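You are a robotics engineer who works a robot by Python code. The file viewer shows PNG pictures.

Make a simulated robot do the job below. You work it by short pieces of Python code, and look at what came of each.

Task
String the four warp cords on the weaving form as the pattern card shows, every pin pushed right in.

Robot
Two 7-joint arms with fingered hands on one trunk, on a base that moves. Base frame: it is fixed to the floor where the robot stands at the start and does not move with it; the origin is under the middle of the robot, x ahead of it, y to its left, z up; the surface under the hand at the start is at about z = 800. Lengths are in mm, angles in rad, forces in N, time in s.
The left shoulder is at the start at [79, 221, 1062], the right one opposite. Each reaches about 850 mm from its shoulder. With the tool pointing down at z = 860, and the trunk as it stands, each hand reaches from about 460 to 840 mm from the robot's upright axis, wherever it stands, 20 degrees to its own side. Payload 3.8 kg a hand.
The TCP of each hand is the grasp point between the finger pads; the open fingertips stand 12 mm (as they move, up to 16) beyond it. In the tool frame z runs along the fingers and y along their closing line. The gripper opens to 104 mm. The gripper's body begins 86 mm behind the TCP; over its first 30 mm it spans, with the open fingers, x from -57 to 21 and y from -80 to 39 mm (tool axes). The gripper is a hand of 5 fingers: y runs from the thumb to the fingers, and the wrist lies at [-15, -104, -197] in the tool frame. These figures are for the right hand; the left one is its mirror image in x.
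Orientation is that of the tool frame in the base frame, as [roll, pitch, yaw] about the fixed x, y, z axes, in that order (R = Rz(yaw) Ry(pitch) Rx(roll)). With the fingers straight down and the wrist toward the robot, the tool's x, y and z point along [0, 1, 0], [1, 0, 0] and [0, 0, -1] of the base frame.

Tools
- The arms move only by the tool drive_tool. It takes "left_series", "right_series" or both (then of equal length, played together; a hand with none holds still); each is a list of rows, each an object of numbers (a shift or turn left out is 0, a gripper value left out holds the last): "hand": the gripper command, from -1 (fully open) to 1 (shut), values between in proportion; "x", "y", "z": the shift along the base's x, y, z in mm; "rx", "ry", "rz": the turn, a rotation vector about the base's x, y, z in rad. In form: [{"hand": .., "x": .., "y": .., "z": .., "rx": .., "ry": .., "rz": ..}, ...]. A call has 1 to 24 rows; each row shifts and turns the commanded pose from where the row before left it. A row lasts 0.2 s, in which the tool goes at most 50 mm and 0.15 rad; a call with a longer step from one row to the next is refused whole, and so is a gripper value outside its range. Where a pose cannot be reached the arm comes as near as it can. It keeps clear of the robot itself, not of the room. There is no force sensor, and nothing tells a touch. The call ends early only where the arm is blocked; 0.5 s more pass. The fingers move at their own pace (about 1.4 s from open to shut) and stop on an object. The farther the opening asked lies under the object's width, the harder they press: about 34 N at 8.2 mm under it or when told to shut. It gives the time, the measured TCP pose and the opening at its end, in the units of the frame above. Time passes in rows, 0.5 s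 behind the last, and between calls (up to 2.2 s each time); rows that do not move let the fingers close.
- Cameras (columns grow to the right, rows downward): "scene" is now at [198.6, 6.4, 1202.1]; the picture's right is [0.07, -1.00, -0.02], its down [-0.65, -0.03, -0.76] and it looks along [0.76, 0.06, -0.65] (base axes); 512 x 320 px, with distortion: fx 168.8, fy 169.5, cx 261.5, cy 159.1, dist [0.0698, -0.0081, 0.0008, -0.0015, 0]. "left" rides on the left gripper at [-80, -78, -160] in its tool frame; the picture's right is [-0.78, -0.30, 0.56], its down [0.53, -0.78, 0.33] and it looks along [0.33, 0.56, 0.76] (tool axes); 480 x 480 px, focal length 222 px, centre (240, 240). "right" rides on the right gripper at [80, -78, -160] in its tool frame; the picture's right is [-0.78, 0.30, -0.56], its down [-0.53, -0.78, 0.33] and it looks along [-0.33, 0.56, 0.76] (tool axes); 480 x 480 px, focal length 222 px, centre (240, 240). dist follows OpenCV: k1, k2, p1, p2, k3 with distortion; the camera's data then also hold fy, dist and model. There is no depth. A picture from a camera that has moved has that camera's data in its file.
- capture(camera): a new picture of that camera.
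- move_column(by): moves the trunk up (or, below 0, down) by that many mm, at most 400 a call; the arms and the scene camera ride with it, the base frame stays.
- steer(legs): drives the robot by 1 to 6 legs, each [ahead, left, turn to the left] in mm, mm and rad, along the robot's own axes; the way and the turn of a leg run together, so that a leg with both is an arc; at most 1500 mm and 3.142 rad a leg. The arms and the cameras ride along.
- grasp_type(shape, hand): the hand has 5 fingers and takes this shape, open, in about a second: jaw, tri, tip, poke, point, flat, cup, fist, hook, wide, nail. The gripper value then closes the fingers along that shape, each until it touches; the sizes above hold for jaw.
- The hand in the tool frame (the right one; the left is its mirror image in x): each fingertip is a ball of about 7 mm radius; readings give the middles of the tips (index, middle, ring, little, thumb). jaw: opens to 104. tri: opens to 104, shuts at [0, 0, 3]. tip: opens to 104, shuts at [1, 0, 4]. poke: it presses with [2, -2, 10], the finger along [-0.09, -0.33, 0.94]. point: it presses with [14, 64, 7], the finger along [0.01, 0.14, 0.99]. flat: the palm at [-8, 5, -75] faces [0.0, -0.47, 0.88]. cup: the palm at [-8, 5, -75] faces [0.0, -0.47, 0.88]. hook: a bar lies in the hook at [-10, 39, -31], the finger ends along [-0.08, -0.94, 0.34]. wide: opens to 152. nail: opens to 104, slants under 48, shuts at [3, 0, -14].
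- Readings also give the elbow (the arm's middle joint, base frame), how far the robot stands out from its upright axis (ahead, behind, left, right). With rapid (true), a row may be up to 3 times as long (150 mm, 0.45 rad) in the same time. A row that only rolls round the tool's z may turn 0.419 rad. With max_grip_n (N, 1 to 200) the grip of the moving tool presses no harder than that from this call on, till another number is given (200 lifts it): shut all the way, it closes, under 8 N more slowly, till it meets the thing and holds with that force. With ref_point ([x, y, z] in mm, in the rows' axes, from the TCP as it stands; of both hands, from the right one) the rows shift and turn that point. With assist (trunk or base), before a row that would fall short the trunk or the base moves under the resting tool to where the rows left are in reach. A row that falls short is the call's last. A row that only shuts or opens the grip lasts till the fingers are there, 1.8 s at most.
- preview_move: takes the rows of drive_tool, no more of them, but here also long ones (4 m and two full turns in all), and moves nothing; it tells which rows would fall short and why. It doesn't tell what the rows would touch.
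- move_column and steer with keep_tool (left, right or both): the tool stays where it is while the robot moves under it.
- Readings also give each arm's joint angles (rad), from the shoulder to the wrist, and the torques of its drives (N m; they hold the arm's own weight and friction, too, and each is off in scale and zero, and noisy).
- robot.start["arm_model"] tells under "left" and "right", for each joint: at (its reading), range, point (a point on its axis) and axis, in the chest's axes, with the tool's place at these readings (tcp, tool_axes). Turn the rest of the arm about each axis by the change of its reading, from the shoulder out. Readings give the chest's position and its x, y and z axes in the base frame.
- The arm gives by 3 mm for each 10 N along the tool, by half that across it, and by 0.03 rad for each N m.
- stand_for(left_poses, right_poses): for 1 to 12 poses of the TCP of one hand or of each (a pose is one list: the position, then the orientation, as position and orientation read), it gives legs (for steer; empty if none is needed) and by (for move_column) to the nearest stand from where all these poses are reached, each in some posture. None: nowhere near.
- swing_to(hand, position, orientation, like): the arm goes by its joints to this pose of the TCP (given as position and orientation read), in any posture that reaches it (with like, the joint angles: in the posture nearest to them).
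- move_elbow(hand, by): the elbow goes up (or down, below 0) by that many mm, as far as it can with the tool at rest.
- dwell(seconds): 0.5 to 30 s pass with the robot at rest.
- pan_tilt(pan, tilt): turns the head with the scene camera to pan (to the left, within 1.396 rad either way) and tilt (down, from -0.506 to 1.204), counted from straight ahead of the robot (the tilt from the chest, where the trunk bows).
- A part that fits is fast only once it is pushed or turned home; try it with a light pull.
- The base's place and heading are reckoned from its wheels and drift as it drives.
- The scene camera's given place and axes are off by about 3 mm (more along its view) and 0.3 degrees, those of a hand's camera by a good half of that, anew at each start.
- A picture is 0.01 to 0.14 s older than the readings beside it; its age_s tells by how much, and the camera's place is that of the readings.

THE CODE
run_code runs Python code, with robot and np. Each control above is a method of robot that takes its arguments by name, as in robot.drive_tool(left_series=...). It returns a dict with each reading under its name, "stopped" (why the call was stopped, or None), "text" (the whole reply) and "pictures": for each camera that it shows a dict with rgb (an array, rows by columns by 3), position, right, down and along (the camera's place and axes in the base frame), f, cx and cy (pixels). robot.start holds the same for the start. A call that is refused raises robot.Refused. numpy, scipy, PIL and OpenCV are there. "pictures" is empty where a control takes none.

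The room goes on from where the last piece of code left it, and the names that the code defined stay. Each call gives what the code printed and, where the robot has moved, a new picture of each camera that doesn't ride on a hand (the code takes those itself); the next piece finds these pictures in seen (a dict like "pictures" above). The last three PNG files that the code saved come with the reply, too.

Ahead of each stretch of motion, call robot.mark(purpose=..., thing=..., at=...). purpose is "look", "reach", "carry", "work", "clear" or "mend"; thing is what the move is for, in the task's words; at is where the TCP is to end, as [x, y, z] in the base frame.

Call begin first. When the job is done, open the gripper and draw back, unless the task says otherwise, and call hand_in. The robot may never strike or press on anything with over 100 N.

Request:
begin()

```text
The code runs in /workdir/runs/start0.
time_s: 0.0
left_position: [417.1, 255.0, 1073.1]
left_orientation: [3.141, 0.001, 1.569]
left_gripper_width: 103.8
left_shape: jaw
left_fingertips: [[-6.3, 58.2, 3.3], [11.3, 59.1, 4.0], [27.9, 60.4, 0.5], [43.1, 57.2, -19.6], [-0.5, -59.1, 1.9]]
left_joint angles: [1.405, 1.098, -0.321, 2.272, 1.393, -2.011, 0.859]
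left_joint torques: [8.99, 3.52, 4.55, -0.81, -0.42, 0.63, -0.04]
left_elbow: [221.5, 477.9, 1029.1]
right_position: [538.9, -198.3, 1076.7]
right_orientation: [-3.14, 0.0, 1.57]
right_gripper_width: 103.7
right_shape: jaw
right_fingertips: [[6.7, 57.8, 2.9], [-10.4, 59.6, 3.8], [-27.8, 59.4, -0.4], [-43.4, 57.2, -18.4], [1.2, -59.4, 2.2]]
right_joint angles: [1.763, 0.857, -0.853, 1.887, -1.951, 1.834, -2.325]
right_joint torques: [12.13, 0.05, 6.44, -0.74, -0.66, -0.51, 0.09]
right_elbow: [288.6, -427.1, 1069.7]
trunk travel left (down, up): [-150.0, 306.0]
robot x, y, heading: [-1.2, -2.5, -0.004]
stands out: [615.0, 316.0, 556.0, 506.0]
chest position: [40.2, -0.4, 1072.0]
chest axes: [[0.97, 0.0, -0.243], [0.0, 1.0, 0.0], [0.243, 0.0, 0.97]]
head pan, tilt: [0.07, 0.464]
at 0 s; pictures: scene
```

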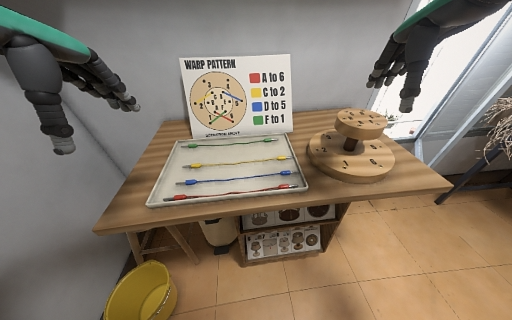

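```python
import numpy as np, cv2
from PIL import Image
print(robot.start.keys())
print(robot.start['text'])
print(robot.start['arm_model'])
p=robot.start['pictures']['scene']
print({k:v for k,v in p.items() if k!='rgb'})
def save(rgb,name,box=None,s=3):
    im=Image.fromarray(np.asarray(rgb).astype(np.uint8))
    if box: im=im.crop(box)
    im=im.resize((int(im.width*s),int(im.height*s)),Image.BICUBIC); im.save(name)
save(p['rgb'],'s.png',(130,40,420,220),5)
r=robot.capture(camera='right'); l=robot.capture(camera='left')
print(r['text'])
save(r['pictures']['right']['rgb'],'r.png',None,2)
save(l['pictures']['left']['rgb'],'l.png',None,2)
```

```text
dict_keys(['stopped', 'text', 'time_s', 'left_position', 'left_orientation', 'left_gripper_width', 'left_shape', 'left_fingertips', 'left_joint angles', 'left_joint torques', 'left_elbow', 'right_position', 'right_orientation', 'right_gripper_width', 'right_shape', 'right_fingertips', 'right_joint angles', 'right_joint torques', 'right_elbow', 'trunk travel left (down, up)', 'robot x, y, heading', 'stands out', 'chest position', 'chest axes', 'head pan, tilt', 'pictures', 'arm_model'])
time_s: 0.0
left_position: [417.1, 255.0, 1073.1]
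left_orientation: [3.141, 0.001, 1.569]
left_gripper_width: 103.8
left_shape: jaw
left_fingertips: [[-6.3, 58.2, 3.3], [11.3, 59.1, 4.0], [27.9, 60.4, 0.5], [43.1, 57.2, -19.6], [-0.5, -59.1, 1.9]]
left_joint angles: [1.405, 1.098, -0.321, 2.272, 1.393, -2.011, 0.859]
left_joint torques: [8.99, 3.52, 4.55, -0.81, -0.42, 0.63, -0.04]
left_elbow: [221.5, 477.9, 1029.1]
right_position: [538.9, -198.3, 1076.7]
right_orientation: [-3.14, 0.0, 1.57]
right_gripper_width: 103.7
right_shape: jaw
right_fingertips: [[6.7, 57.8, 2.9], [-10.4, 59.6, 3.8], [-27.8, 59.4, -0.4], [-43.4, 57.2, -18.4], [1.2, -59.4, 2.2]]
right_joint angles: [1.763, 0.857, -0.853, 1.887, -1.951, 1.834, -2.325]
right_joint torques: [12.13, 0.05, 6.44, -0.74, -0.66, -0.51, 0.09]
right_elbow: [288.6, -427.1, 1069.7]
trunk travel left (down, up): [-150.0, 306.0]
robot x, y, heading: [-1.2, -2.5, -0.004]
stands out: [615.0, 316.0, 556.0, 506.0]
chest position: [40.2, -0.4, 1072.0]
chest axes: [[0.97, 0.0, -0.243], [0.0, 1.0, 0.0], [0.243, 0.0, 0.97]]
head pan, tilt: [0.07, 0.464]
{'left': {'at': [1.40429, 1.09764, -0.32149, 2.27224, 1.39207, -2.0101, 0.85783], 'range': [[-1.15192, 2.96706], [-0.40143, 2.56563], [-2.56563, 2.56563], [0.03491, 2.51327], [-2.86234, 2.86234], [-2.00713, 2.00713], [-3.00197, 3.00197]], 'point': [[39.6, 152.1, 0.2], [39.6, 221.1, 0.2], [79.0, 299.1, -6.4], [183.7, 476.7, 4.5], [206.6, 422.3, 96.1], [215.9, 269.6, 258.5], [258.7, 269.6, 223.9]], 'axis': [[0.0, -1.0, 0.0], [0.1654, 0.0, 0.9862], [-0.4494, -0.8901, 0.0754], [0.7806, -0.4323, -0.4514], [-0.0418, 0.6845, -0.7278], [-0.475, -0.6545, -0.5883], [-0.7778, -0.0005, 0.6285]], 'slides': [False, False, False, False, False, False, False], 'tcp': [365.1, 254.7, 92.5], 'tool_axes': [[-0.0007, 1.0, -0.0002], [0.97, 0.0007, 0.2429], [0.2429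, 0.0, -0.97]]}, 'right': {'at': [1.76208, 0.85626, -0.85347, 1.88583, -1.95145, 1.83452, -2.32495], 'range': [[-1.15192, 2.96706], [-0.40143, 2.56563], [-2.56563, 2.56563], [0.03491, 2.51327], [-2.86234, 2.86234], [-2.00713, 2.00713], [-3.00197, 3.00197]], 'point': [[39.6, -152.1, 0.2], [39.6, -221.1, 0.2], [96.0, -287.3, 11.1], [240.3, -427.1, 58.9], [284.7, -370.0, 140.5], [332.2, -213.1, 291.7], [375.0, -213.1, 257.1]], 'axis': [[0.0, -1.0, 0.0], [0.1904, 0.0, -0.9817], [0.6433, -0.7554, 0.1247], [-0.631, -0.4308, 0.6452], [0.2129, 0.7035, 0.678], [-0.4583, 0.6848, -0.5667], [0.7776, 0.0001, -0.6288]], 'slides': [False, False, False, False, False, False, False], 'tcp': [481.4, -198.1, 125.7], 'tool_axes': [[0.0, 1.0, 0.0001], [0.9701, -0.0001, 0.2426], [0.2426, 0.0001, -0.9701]]}}
{'position': array([ 198.6,    6.4, 1202.1]), 'right': array([ 0.0672, -0.9976, -0.0168]), 'down': array([-0.651 , -0.0311, -0.7584]), 'along': array([ 0.7561,  0.0619, -0.6516]), 'f': 168.8, 'cx': 261.5, 'cy': 159.1, 'fy': 169.5, 'dist': array([ 0.0698, -0.0081,  0.0008, -0.0015,  0.    ]), 'model': 'radial', 'age_s': 0.015}
taken
at 0 s; pictures: s.png, r.png, l.png
```

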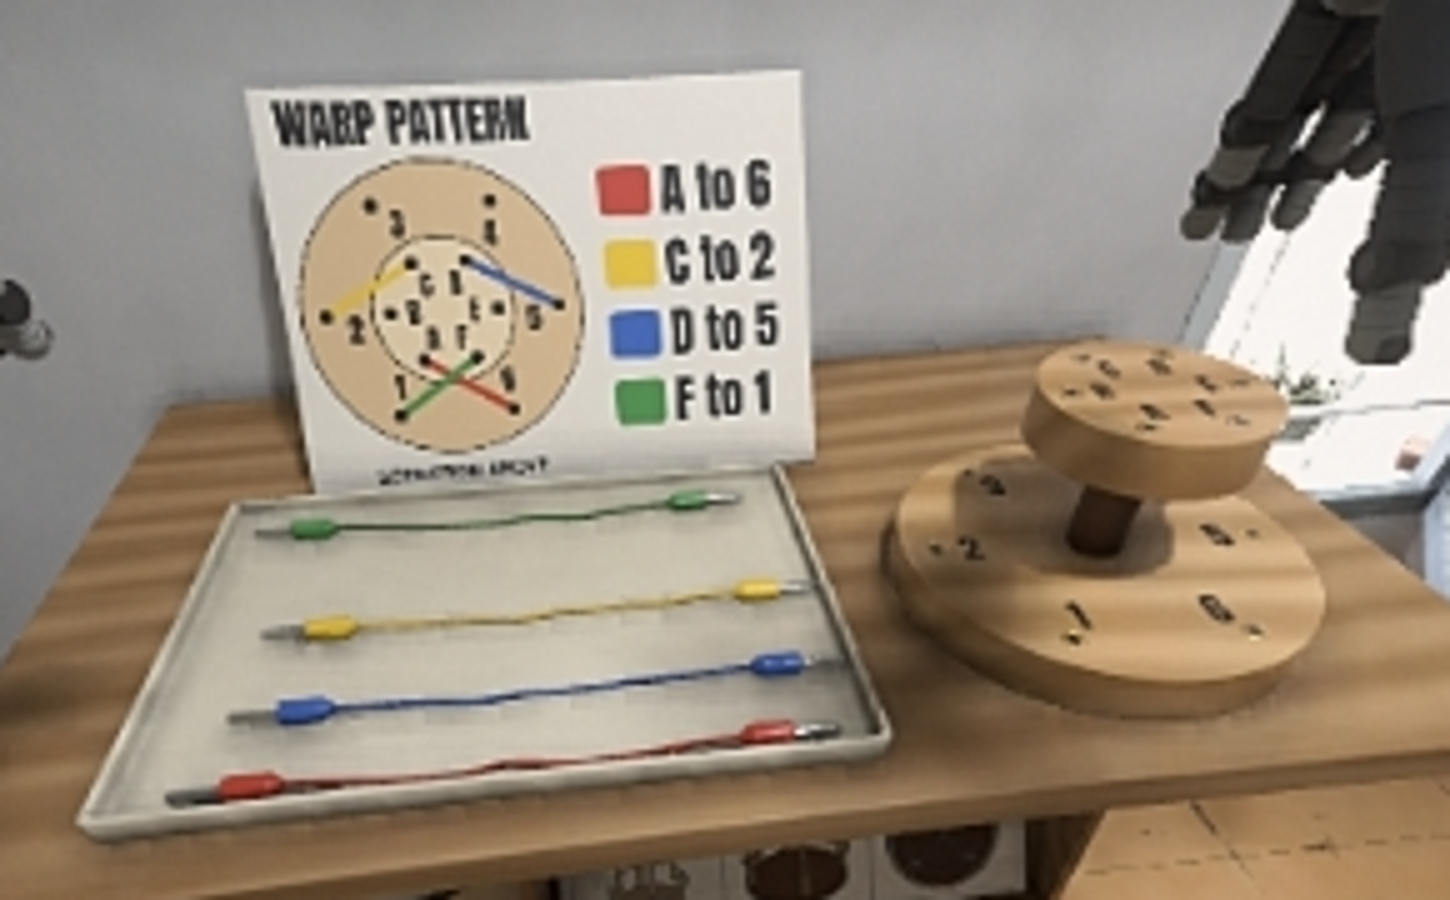

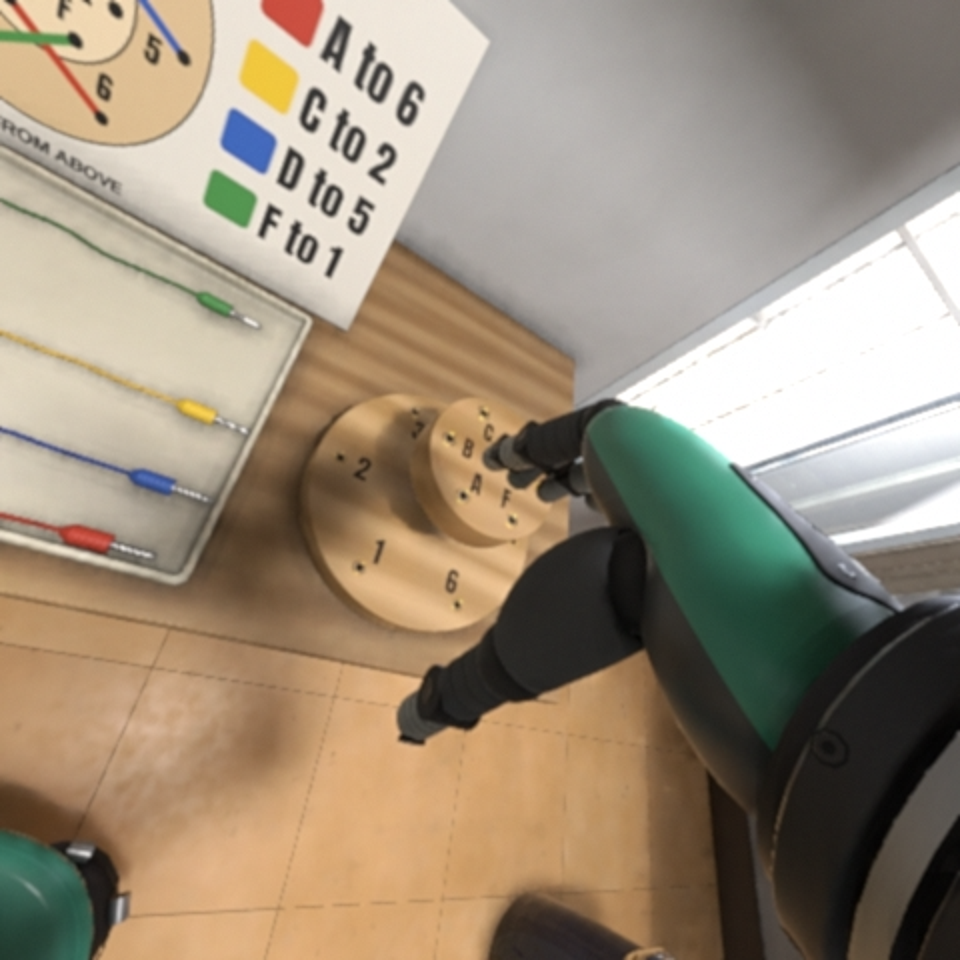

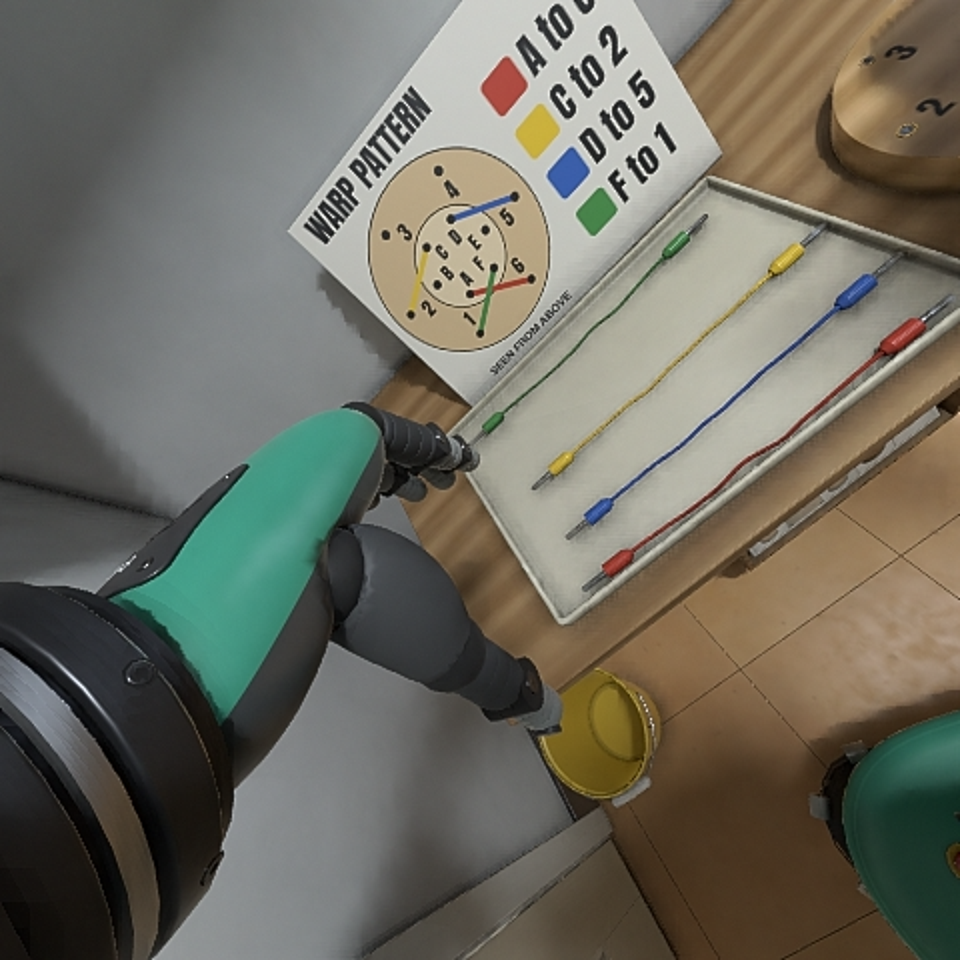

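```python
from scipy.spatial.transform import Rotation as Rot
from scipy.optimize import least_squares
from PIL import ImageDraw
def cap(c,n=4):
    ps=[robot.capture(camera=c)['pictures'][c] for i in range(n)]
    p=dict(ps[-1]); p['rgb']=np.mean([q['rgb'].astype(float) for q in ps],0)
    return p
def Rm(p): 
    M=np.array([p['right'],p['down'],p['along']]).T
    u,s,vt=np.linalg.svd(M); return u@vt
def proj(p,X):
    X=np.atleast_2d(np.array(X,float))
    c=(X-p['position'])@Rm(p)
    K=np.array([[p['f'],0,p['cx']],[0,p.get('fy',p['f']),p['cy']],[0,0,1]])
    uv,_=cv2.projectPoints(c,np.zeros(3),np.zeros(3),K,np.array(p.get('dist',np.zeros(5)),float))
    return uv.reshape(-1,2).squeeze()
def ray(p,uv):
    K=np.array([[p['f'],0,p['cx']],[0,p.get('fy',p['f']),p['cy']],[0,0,1]])
    n=cv2.undistortPointsIter(np.array([[uv]],float),K,np.array(p.get('dist',np.zeros(5)),float),None,None,(3,100,1e-9)).ravel()
    d=Rm(p)@np.array([n[0],n[1],1]); return d/np.linalg.norm(d)
def onz(p,uv,z):
    d=ray(p,uv); return p['position']+d*(z-p['position'][2])/d[2]
def tri(*obs):
    A=np.zeros((3,3));b=np.zeros(3)
    for p,uv in obs:
        d=ray(p,uv);M=np.eye(3)-np.outer(d,d);A+=M;b+=M@p['position']
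    X=np.linalg.solve(A,b)
    return X,[np.round(proj(p,X)-uv,1) for p,uv in obs]
def zoom(p,name,box,s=8,pts=None,step=10,gain=1.0):
    rgb=p['rgb'] if isinstance(p,dict) else p
    x0,y0,x1,y1=[int(v) for v in box]
    im=Image.fromarray(np.clip(np.asarray(rgb)*gain,0,255).astype(np.uint8)).crop((x0,y0,x1,y1))
    im=im.resize((im.width*s,im.height*s),Image.BICUBIC); d=ImageDraw.Draw(im)
    for x in range((x0//step+1)*step,x1,step):
        X=(x-x0+0.5)*s; d.line([(X,0),(X,8)],fill=(255,0,255)); d.text((X+2,8),str(x),fill=(255,0,255))
    for y in range((y0//step+1)*step,y1,step):
        Y=(y-y0+0.5)*s; d.line([(0,Y),(8,Y)],fill=(255,0,255)); d.text((10,Y-4),str(y),fill=(255,0,255))
    if pts is not None:
        for u,v in np.atleast_2d(pts):
            X=(u-x0+0.5)*s;Y=(v-y0+0.5)*s
            d.line([(X-5,Y),(X+5,Y)],fill=(0,255,255));d.line([(X,Y-5),(X,Y+5)],fill=(0,255,255))
    if name: im.save(name)
    return im
S0=cap('scene',8);R0=cap('right',8);L0=cap('left',8)
for p in (S0,R0,L0): print({k:v for k,v in p.items() if k!='rgb'})
zoom(S0,'s.png',(300,100,400,190),12)
zoom(R0,'r.png',(140,185,290,325),8)
zoom(L0,'l.png',(320,0,480,190),6)
```

```text
{'position': array([ 198.6,    6.4, 1202.1]), 'right': array([ 0.0672, -0.9976, -0.0168]), 'down': array([-0.651 , -0.0311, -0.7584]), 'along': array([ 0.7561,  0.0619, -0.6516]), 'f': 168.8, 'cx': 261.5, 'cy': 159.1, 'fy': 169.5, 'dist': array([ 0.0698, -0.0081,  0.0008, -0.0015,  0.    ]), 'model': 'radial', 'age_s': 0.015}
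{'position': array([ 460.2, -119.9, 1236.7]), 'right': array([ 0.2944, -0.7766,  0.557 ]), 'down': array([-0.7772, -0.5337, -0.3332]), 'along': array([ 0.5561, -0.3349, -0.7607]), 'f': 222.2, 'cx': 240.0, 'cy': 240.0, 'age_s': 0.042}
{'position': array([ 340. ,  174.5, 1233.1]), 'right': array([-0.2956, -0.7757, -0.5575]), 'down': array([-0.777 ,  0.5347, -0.332 ]), 'along': array([ 0.5556,  0.3351, -0.7609]), 'f': 222.2, 'cx': 240.0, 'cy': 240.0, 'age_s': 0.036}
at 0 s; pictures: s.png, r.png, l.png
```

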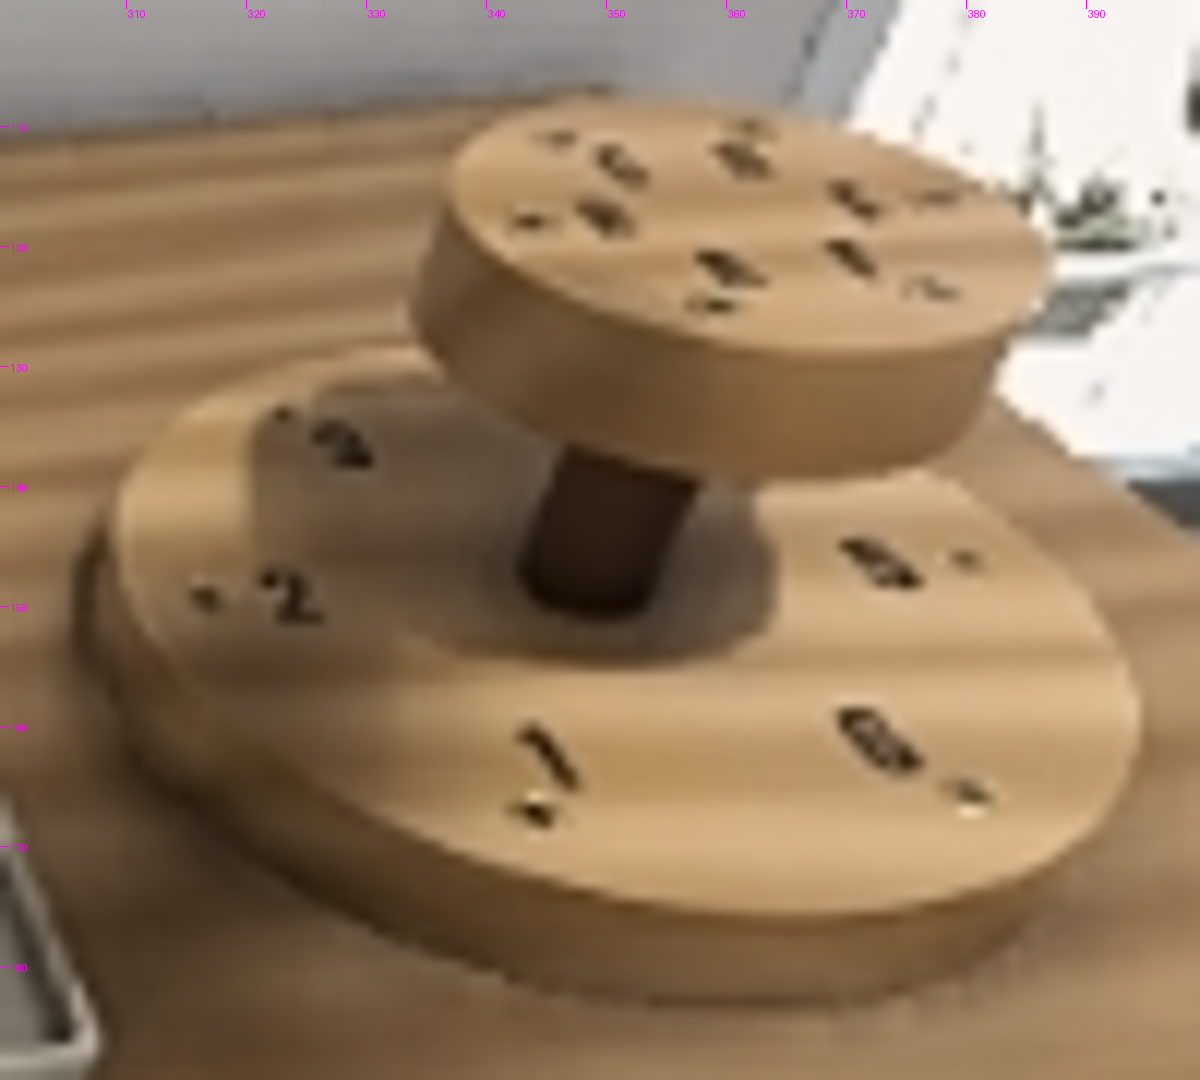

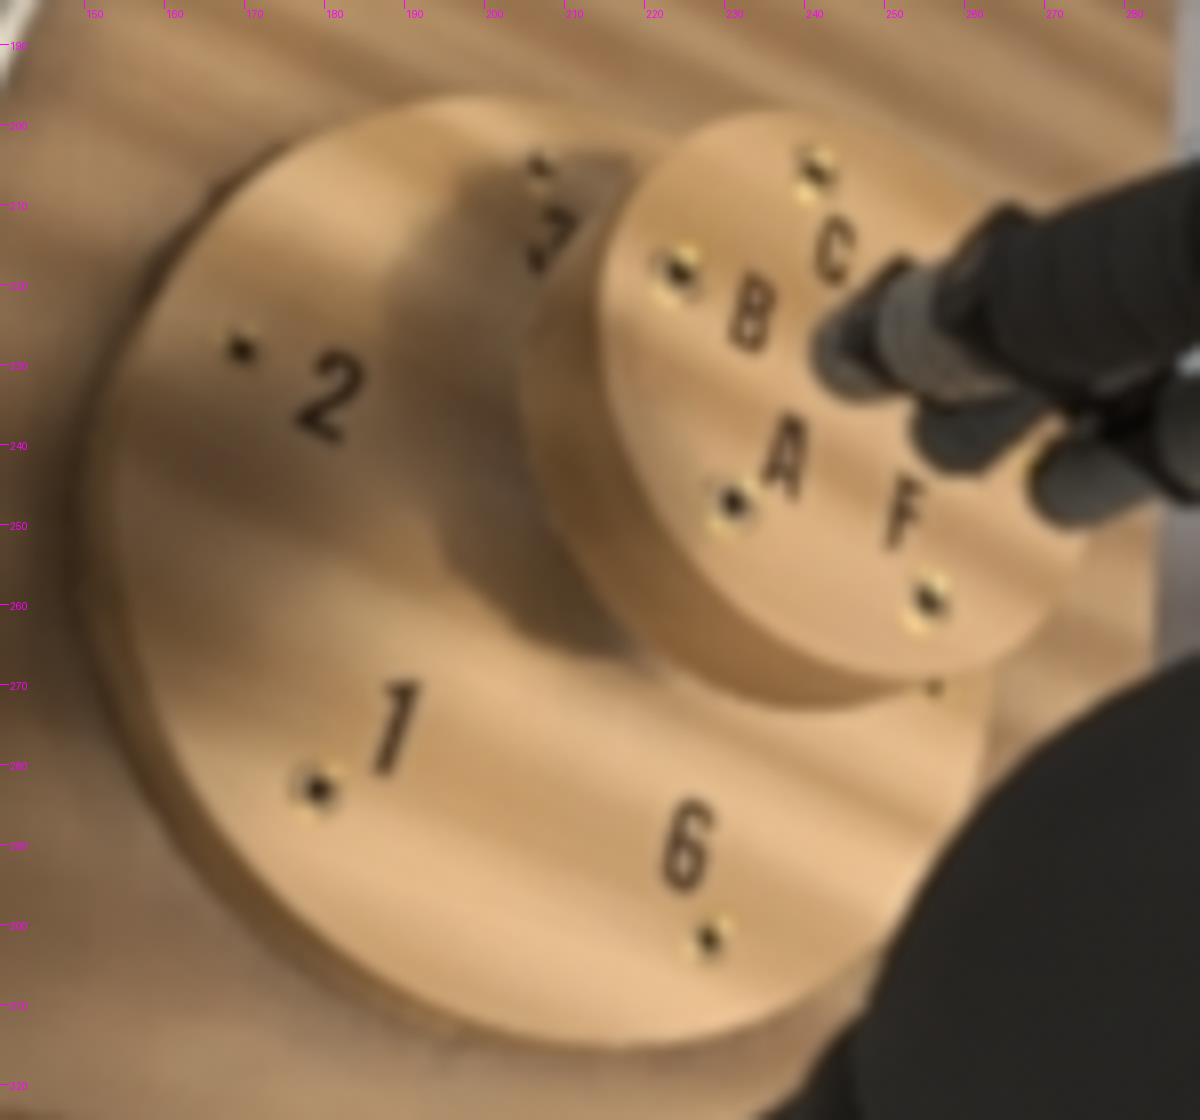

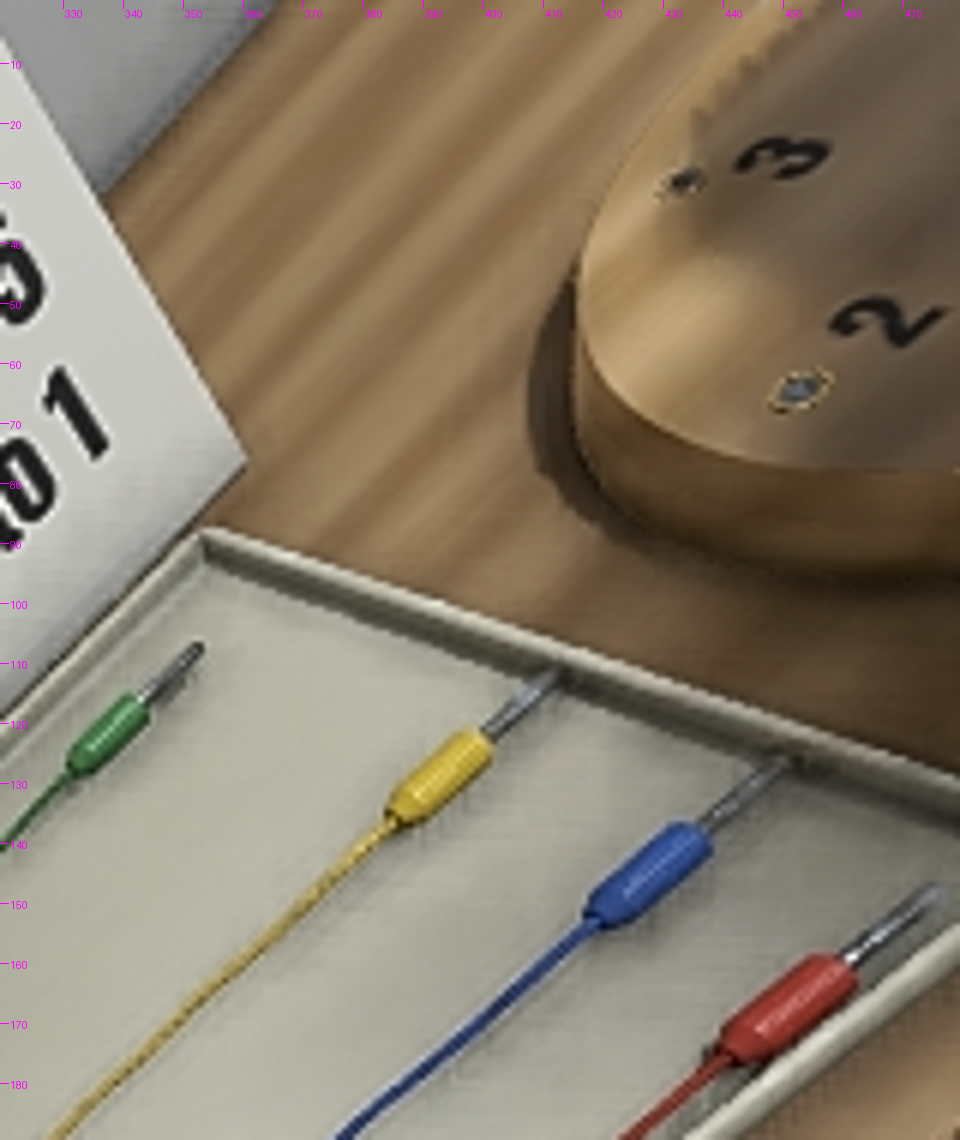

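```python
def z2(box,s,X,Y): return np.array([box[0]+X/s-0.5,box[1]+Y/s-0.5])
bs=(300,100);br=(140,185);bl=(320,0)
hs={'A':(710,305),'B':(530,221),'C':(558,138),'D':(752,126),'E':(935,197),'F':(932,289),'1':(535,811),'2':(205,598),'3':(283,415),'5':(962,559),'6':(968,795)}
hr={'A':(733,502),'B':(679,270),'C':(816,173),'F':(927,600),'1':(318,790),'2':(241,350),'3':(540,168),'6':(709,939),'5':(934,686)}
hl={'2':(800,390),'3':(682,181)}
H0={}
for k in hr:
    o=[(S0,z2(bs,12,*hs[k])),(R0,z2(br,8,*hr[k]))]
    if k in hl:o.append((L0,z2(bl,6,*hl[k])))
    X,e=tri(*o);H0[k]=X;print(k,X.round(1),e)
zoom(S0,'s.png',(140,130,315,215),8)
zoom(R0,'r.png',(0,130,170,300),7)
zoom(L0,'l.png',(215,190,355,320),8)
```

```text
A [ 644.7 -233.4  954.9] [array([0.3, 0. ]), array([-0.2, -0.3])]
B [ 683.6 -203.3  956.4] [array([-0., -0.]), array([0. , 0.1])]
C [ 727.4 -222.2  957.7] [array([-0., -0.]), array([0. , 0.1])]
F [ 649.8 -282.   956.5] [array([0.1, 0. ]), array([-0.1, -0.1])]
1 [ 590.8 -211.2  842.9] [array([-0., -0.]), array([0., 0.])]
2 [ 680.3 -146.1  837.4] [array([-0.5,  0.5]), array([ 0.2, -0.5]), array([ 1.2, -1.3])]
3 [ 782.7 -189.   835.3] [array([-0.4,  0.5]), array([ 0.2, -0.5]), array([ 1. , -1.2])]
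6 [ 605.6 -318.6  840.1] [array([-0.1, -0. ]), array([0.1, 0.1])]
5 [ 703.3 -358.8  842.5] [array([0.1, 0. ]), array([-0.1, -0.1])]
at 0 s; pictures: s.png, r.png, l.png
```

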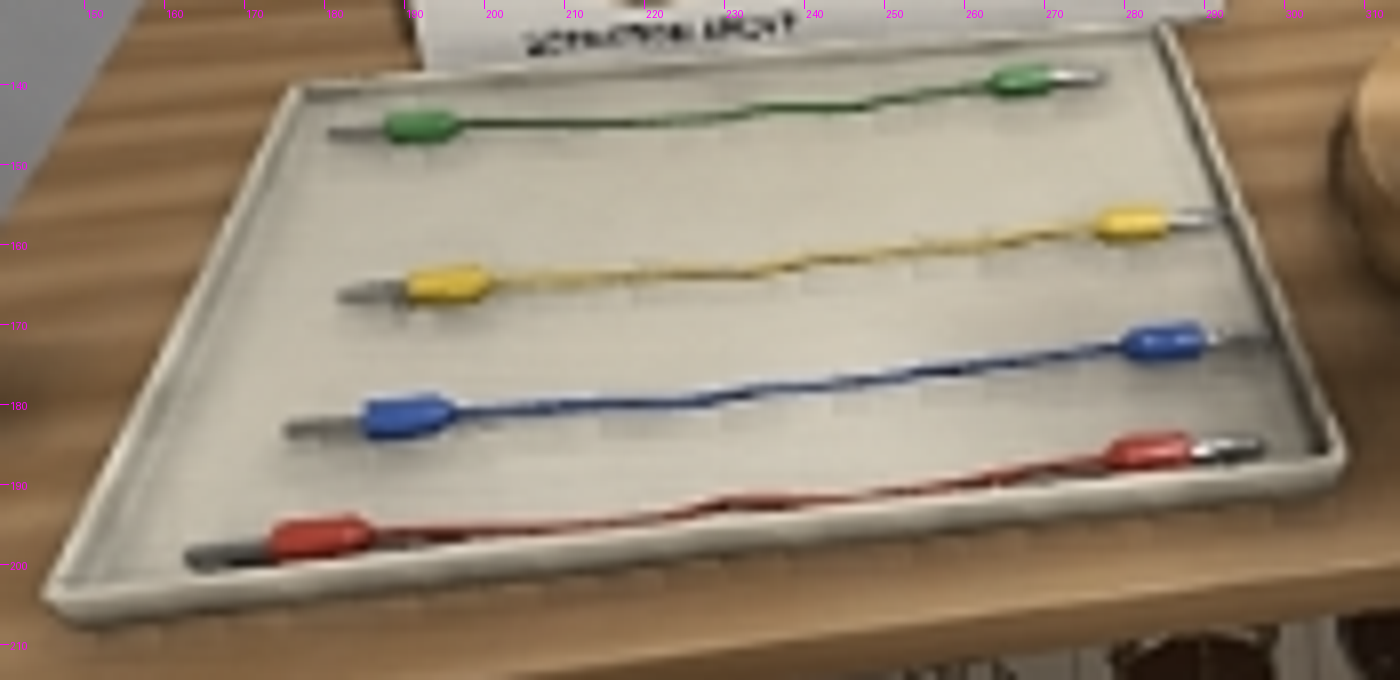

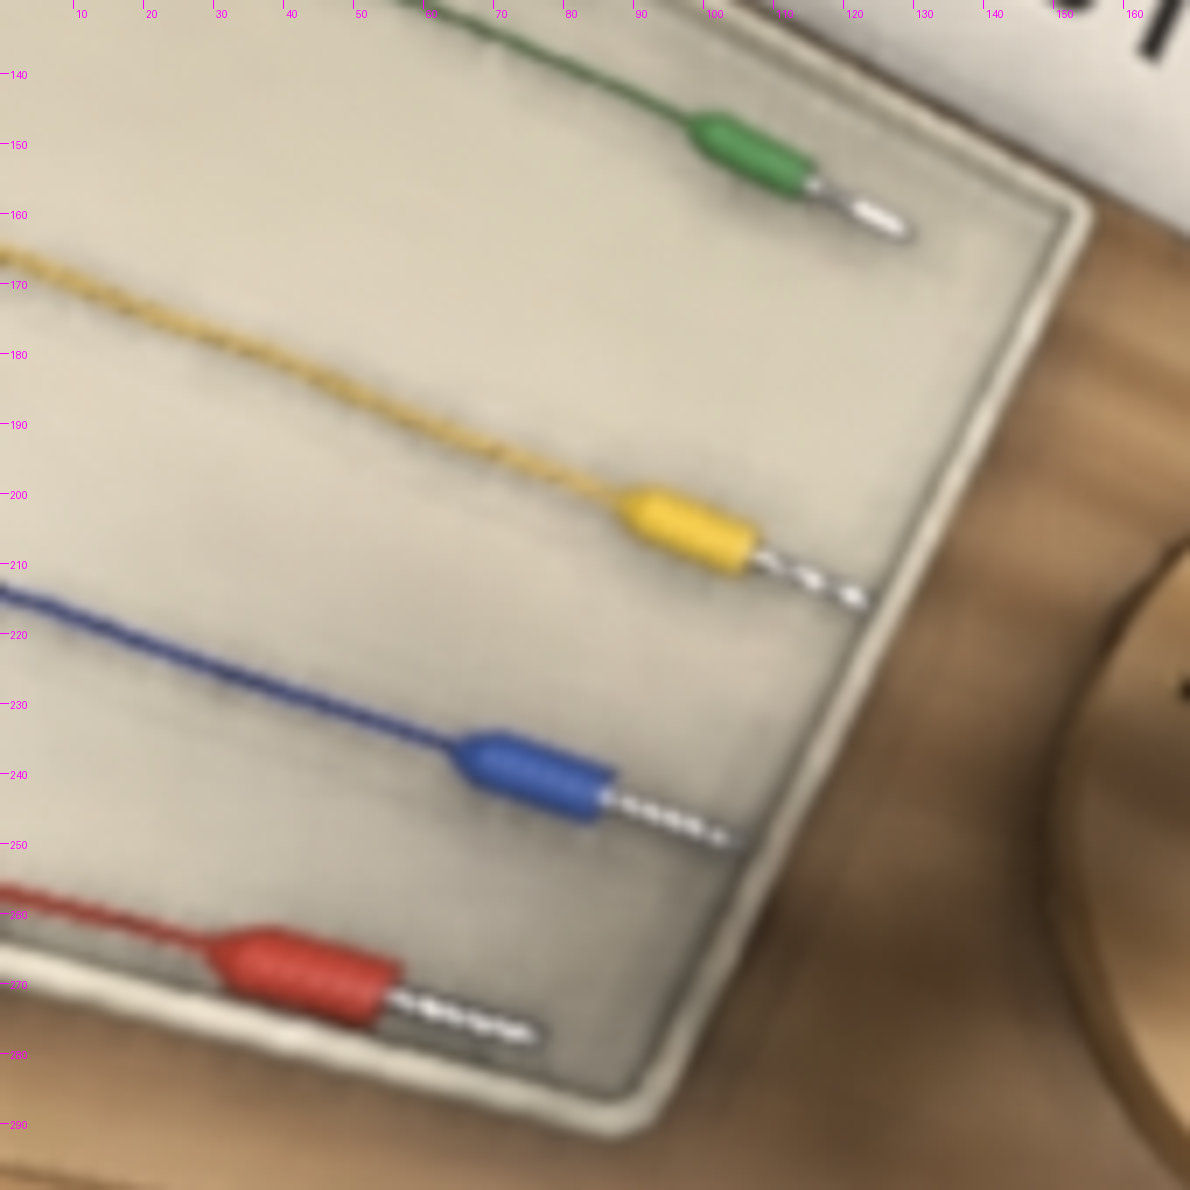

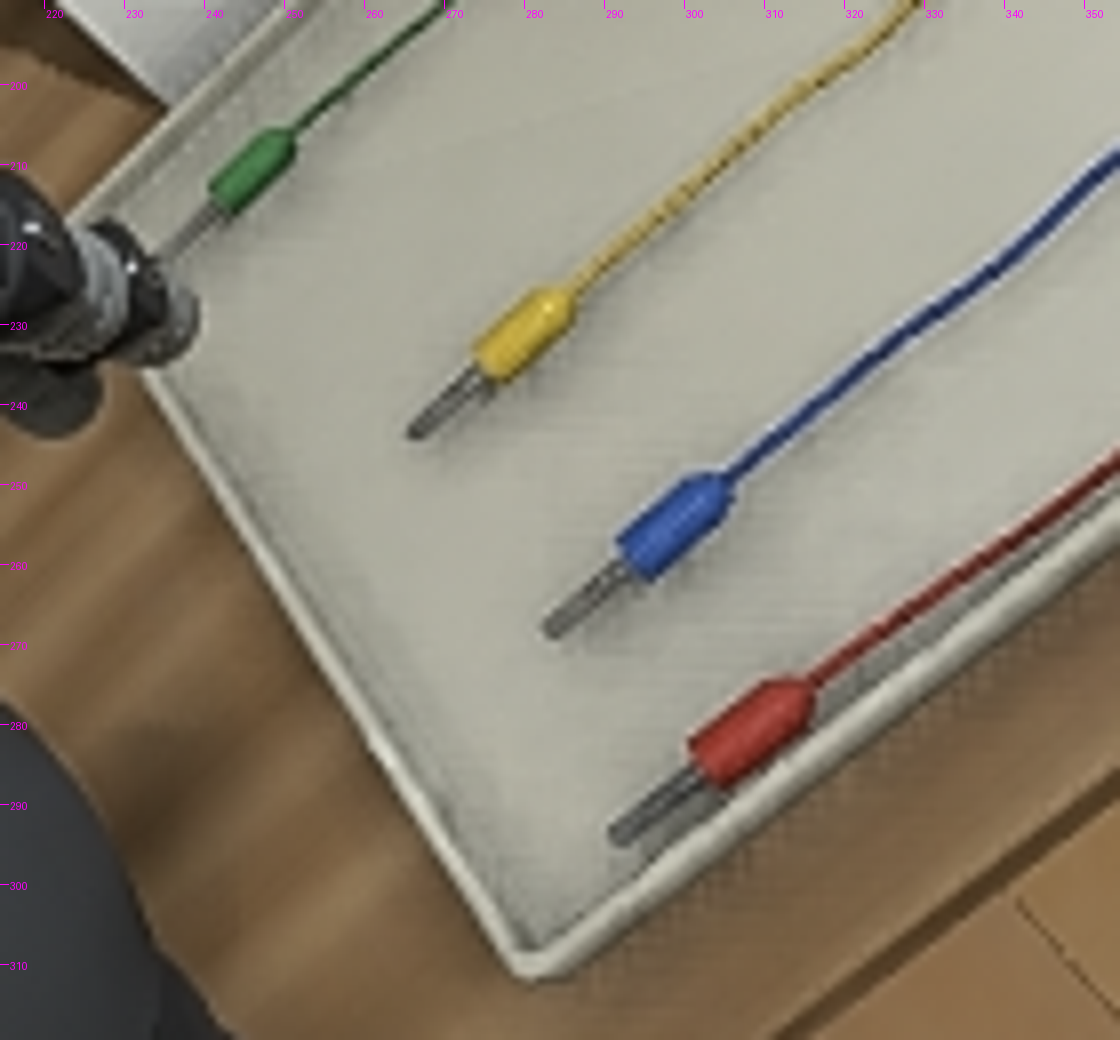

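```python
fs=lambda X,Y:z2((140,130),8,X,Y); fr=lambda X,Y:z2((0,130),7,X,Y); fl=lambda X,Y:z2((320,0),6,X,Y); fl2=lambda X,Y:z2((215,190),8,X,Y)
# tip, shoulder(front of sleeve), back of sleeve
PR={'g':[((1105,76),(910,233),(203,647)),((1049,79),(808,184),(140,703)),((988,84),(688,124),(70,775))],
'y':[((1222,217),(868,602),(562,673)),((1168,221),(752,553),(485,740)),((1096,227),(615,502),(390,822))],
'b':[((1268,340),(742,843),(800,758)),((1203,341),(607,797),(700,832)),((1122,346),(452,749),(592,919))],
'r':[((1264,446),(540,1036),(942,890)),((1191,449),(388,997),(845,965)),((1108,457),(207,948),(722,1056))]}
PL={'g':[((329,134),(155,262)),((385,130),(217,205)),((460,124),(296,131))],
'y':[((337,295),(409,439)),((407,288),(485,367)),((490,282),(575,291))],
'b':[((285,430),(546,637)),((362,421),(630,564)),((455,412),(729,478))],
'r':[((186,553),(611,839)),((272,541),(704,767)),((373,532),(812,686))]}
P0={}
for c in 'gybr':
    a=[];
    for s_,r_,l_ in PR[c]:
        X,e=tri((S0,fs(*s_)),(R0,fr(*r_)),(L0,fl(*l_)));a.append(X);print(c,'R',X.round(1),e)
    P0[c+'R']=np.array(a);print(np.linalg.norm(np.diff(a,axis=0),axis=1))
    a=[]
    for s_,l_ in PL[c]:
        X,e=tri((S0,fs(*s_)),(L0,fl2(*l_)));a.append(X);print(c,'L',X.round(1),e)
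    P0[c+'L']=np.array(a);print(np.linalg.norm(np.diff(a,axis=0),axis=1))
print('tray FR',tri((S0,fs(1338,456)),(R0,fr(632,1120))))
print('tray BR',tri((S0,fs(1165,25)),(R0,fr(1085,208)),(L0,fl(205,533))))
print('tray FL',tri((S0,fs(50,596)),(L0,fl2(528,968))))
print('card BR',tri((S0,(292.5,132)),(R0,(174,165)),(L0,fl(247,462))))
print('card TR',tri((S0,(290,54)),(R0,(244.5,20))))
print('card TL',tri((S0,(179,57.5)),(L0,(144,115.5))))
```

```text
g R [767.9 -12.8 818.5] [array([-0.2,  0.3]), array([-0. ,  0.3]), array([-0.1, -1. ])]
g R [762.1  14.6 819.8] [array([-0.1,  0.3]), array([-0.1, -0.4]), array([ 0.2, -0.6])]
g R [757.7  45.7 817.8] [array([-0.3,  0.6]), array([-0. , -0.5]), array([ 0.3, -1.1])]
[28.03214552 31.51846218]
g L [700.3 354.1 820.3] [array([-0.2,  0.2]), array([ 0. , -0.4])]
g L [700.1 325.7 824.3] [array([-0.1,  0.1]), array([ 0. , -0.2])]
g L [704.4 291.5 825.8] [array([-0.1,  0.1]), array([ 0. , -0.3])]
[28.69286349 34.47095754]
y R [661.1 -65.1 818.2] [array([0.2, 0.3]), array([-0.4, -0.3]), array([-0.1, -0.5])]
y R [655.2 -38.7 820.1] [array([-0.5,  0.2]), array([0.4, 0.2]), array([ 0.5, -0.8])]
y R [650.7  -7.2 818.2] [array([-0.6,  0.4]), array([ 0.5, -0.7]), array([ 1.2, -0.9])]
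[27.09266629 31.96327122]
y L [589.5 300.7 823.3] [array([-0.,  0.]), array([ 0., -0.])]
y L [593.7 272.4 825.2] [array([ 0.2, -0.1]), array([-0. ,  0.3])]
y L [599.6 241.1 823.9] [array([ 0., -0.]), array([-0. ,  0.1])]
[28.60565023 31.89886286]
b R [589.2 -78.  816.5] [array([ 0.1, -0.1]), array([-0.1,  0.3]), array([-0.4,  0.1])]
b R [584.2 -50.  819.1] [array([-0.5, -0. ]), array([0.6, 0. ]), array([ 0.8, -0.2])]
b R [579.2 -18.5 818.3] [array([-0.4,  0.3]), array([ 0.5, -1.1]), array([ 1.4, -0.3])]
[28.57830525 31.986365  ]
b L [519.4 289.9 821.5] [array([-0.1,  0. ]), array([ 0. , -0.1])]
b L [523.6 262.1 823.5] [array([ 0.1, -0.1]), array([-0. ,  0.2])]
b L [530.7 230.8 821.8] [array([ 0.1, -0. ]), array([-0. ,  0.1])]
[28.16625704 32.20175828]
r R [532.2 -69.9 817.4] [array([-0.3,  0.2]), array([ 0.3, -0.4]), array([ 0.9, -0.3])]
r R [526.4 -42.8 820.6] [array([-0.3,  0.2]), array([ 0.4, -0.7]), array([ 1.1, -0.3])]
r R [521.9 -11.7 818.8] [array([-0.6,  0.3]), array([ 0.9, -1.3]), array([ 2.1, -0.4])]
[27.98020865 31.40463897]
r L [466.  297.4 821.1] [array([ 0.2, -0.2]), array([-0.1,  0.3])]
r L [469.5 268.7 824.6] [array([ 0.3, -0.2]), array([-0.1,  0.4])]
r L [475.  237.8 823.1] [array([ 0.1, -0.1]), array([-0. ,  0.2])]
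[29.09743402 31.44841339]
tray FR (array([522.87136321, -95.30240464, 825.06472146]), [array([0.1, 0.1]), array([-0.2, -0.2])])
tray BR (array([814.64135457, -43.25450172, 819.37676221]), [array([-0.5,  0.4]), array([0.2, 0.2]), array([ 0.3, -1.2])])
tray FL (array([446.76481009, 328.95480071, 824.1096309 ]), [array([ 0.6, -0.3]), array([-0.2,  0.7])])
card BR (array([851.04411923, -79.45045132, 801.53136991]), [array([-0.2,  0.3]), array([0. , 0.1]), array([ 0.1, -0.7])])
card TR (array([ 985.5419457 ,  -50.18864386, 1070.50330723]), [array([-0.1, -0.2]), array([-0. ,  0.6])])
card TL (array([ 896.90720471,  356.99744994, 1069.57652369]), [array([-0.3,  0.8]), array([-0.5, -1.6])])
at 0 s; pictures: none, as the robot has not moved
```

```python
zoom(L0,'l.png',(260,150,480,330),6,gain=1.2)
zoom(S0,'s.png',(80,100,470,250),4,step=20)
zoom(R0,'r.png',(0,100,320,380),4,step=20)
```

```text
at 0 s; pictures: l.png, s.png, r.png
```

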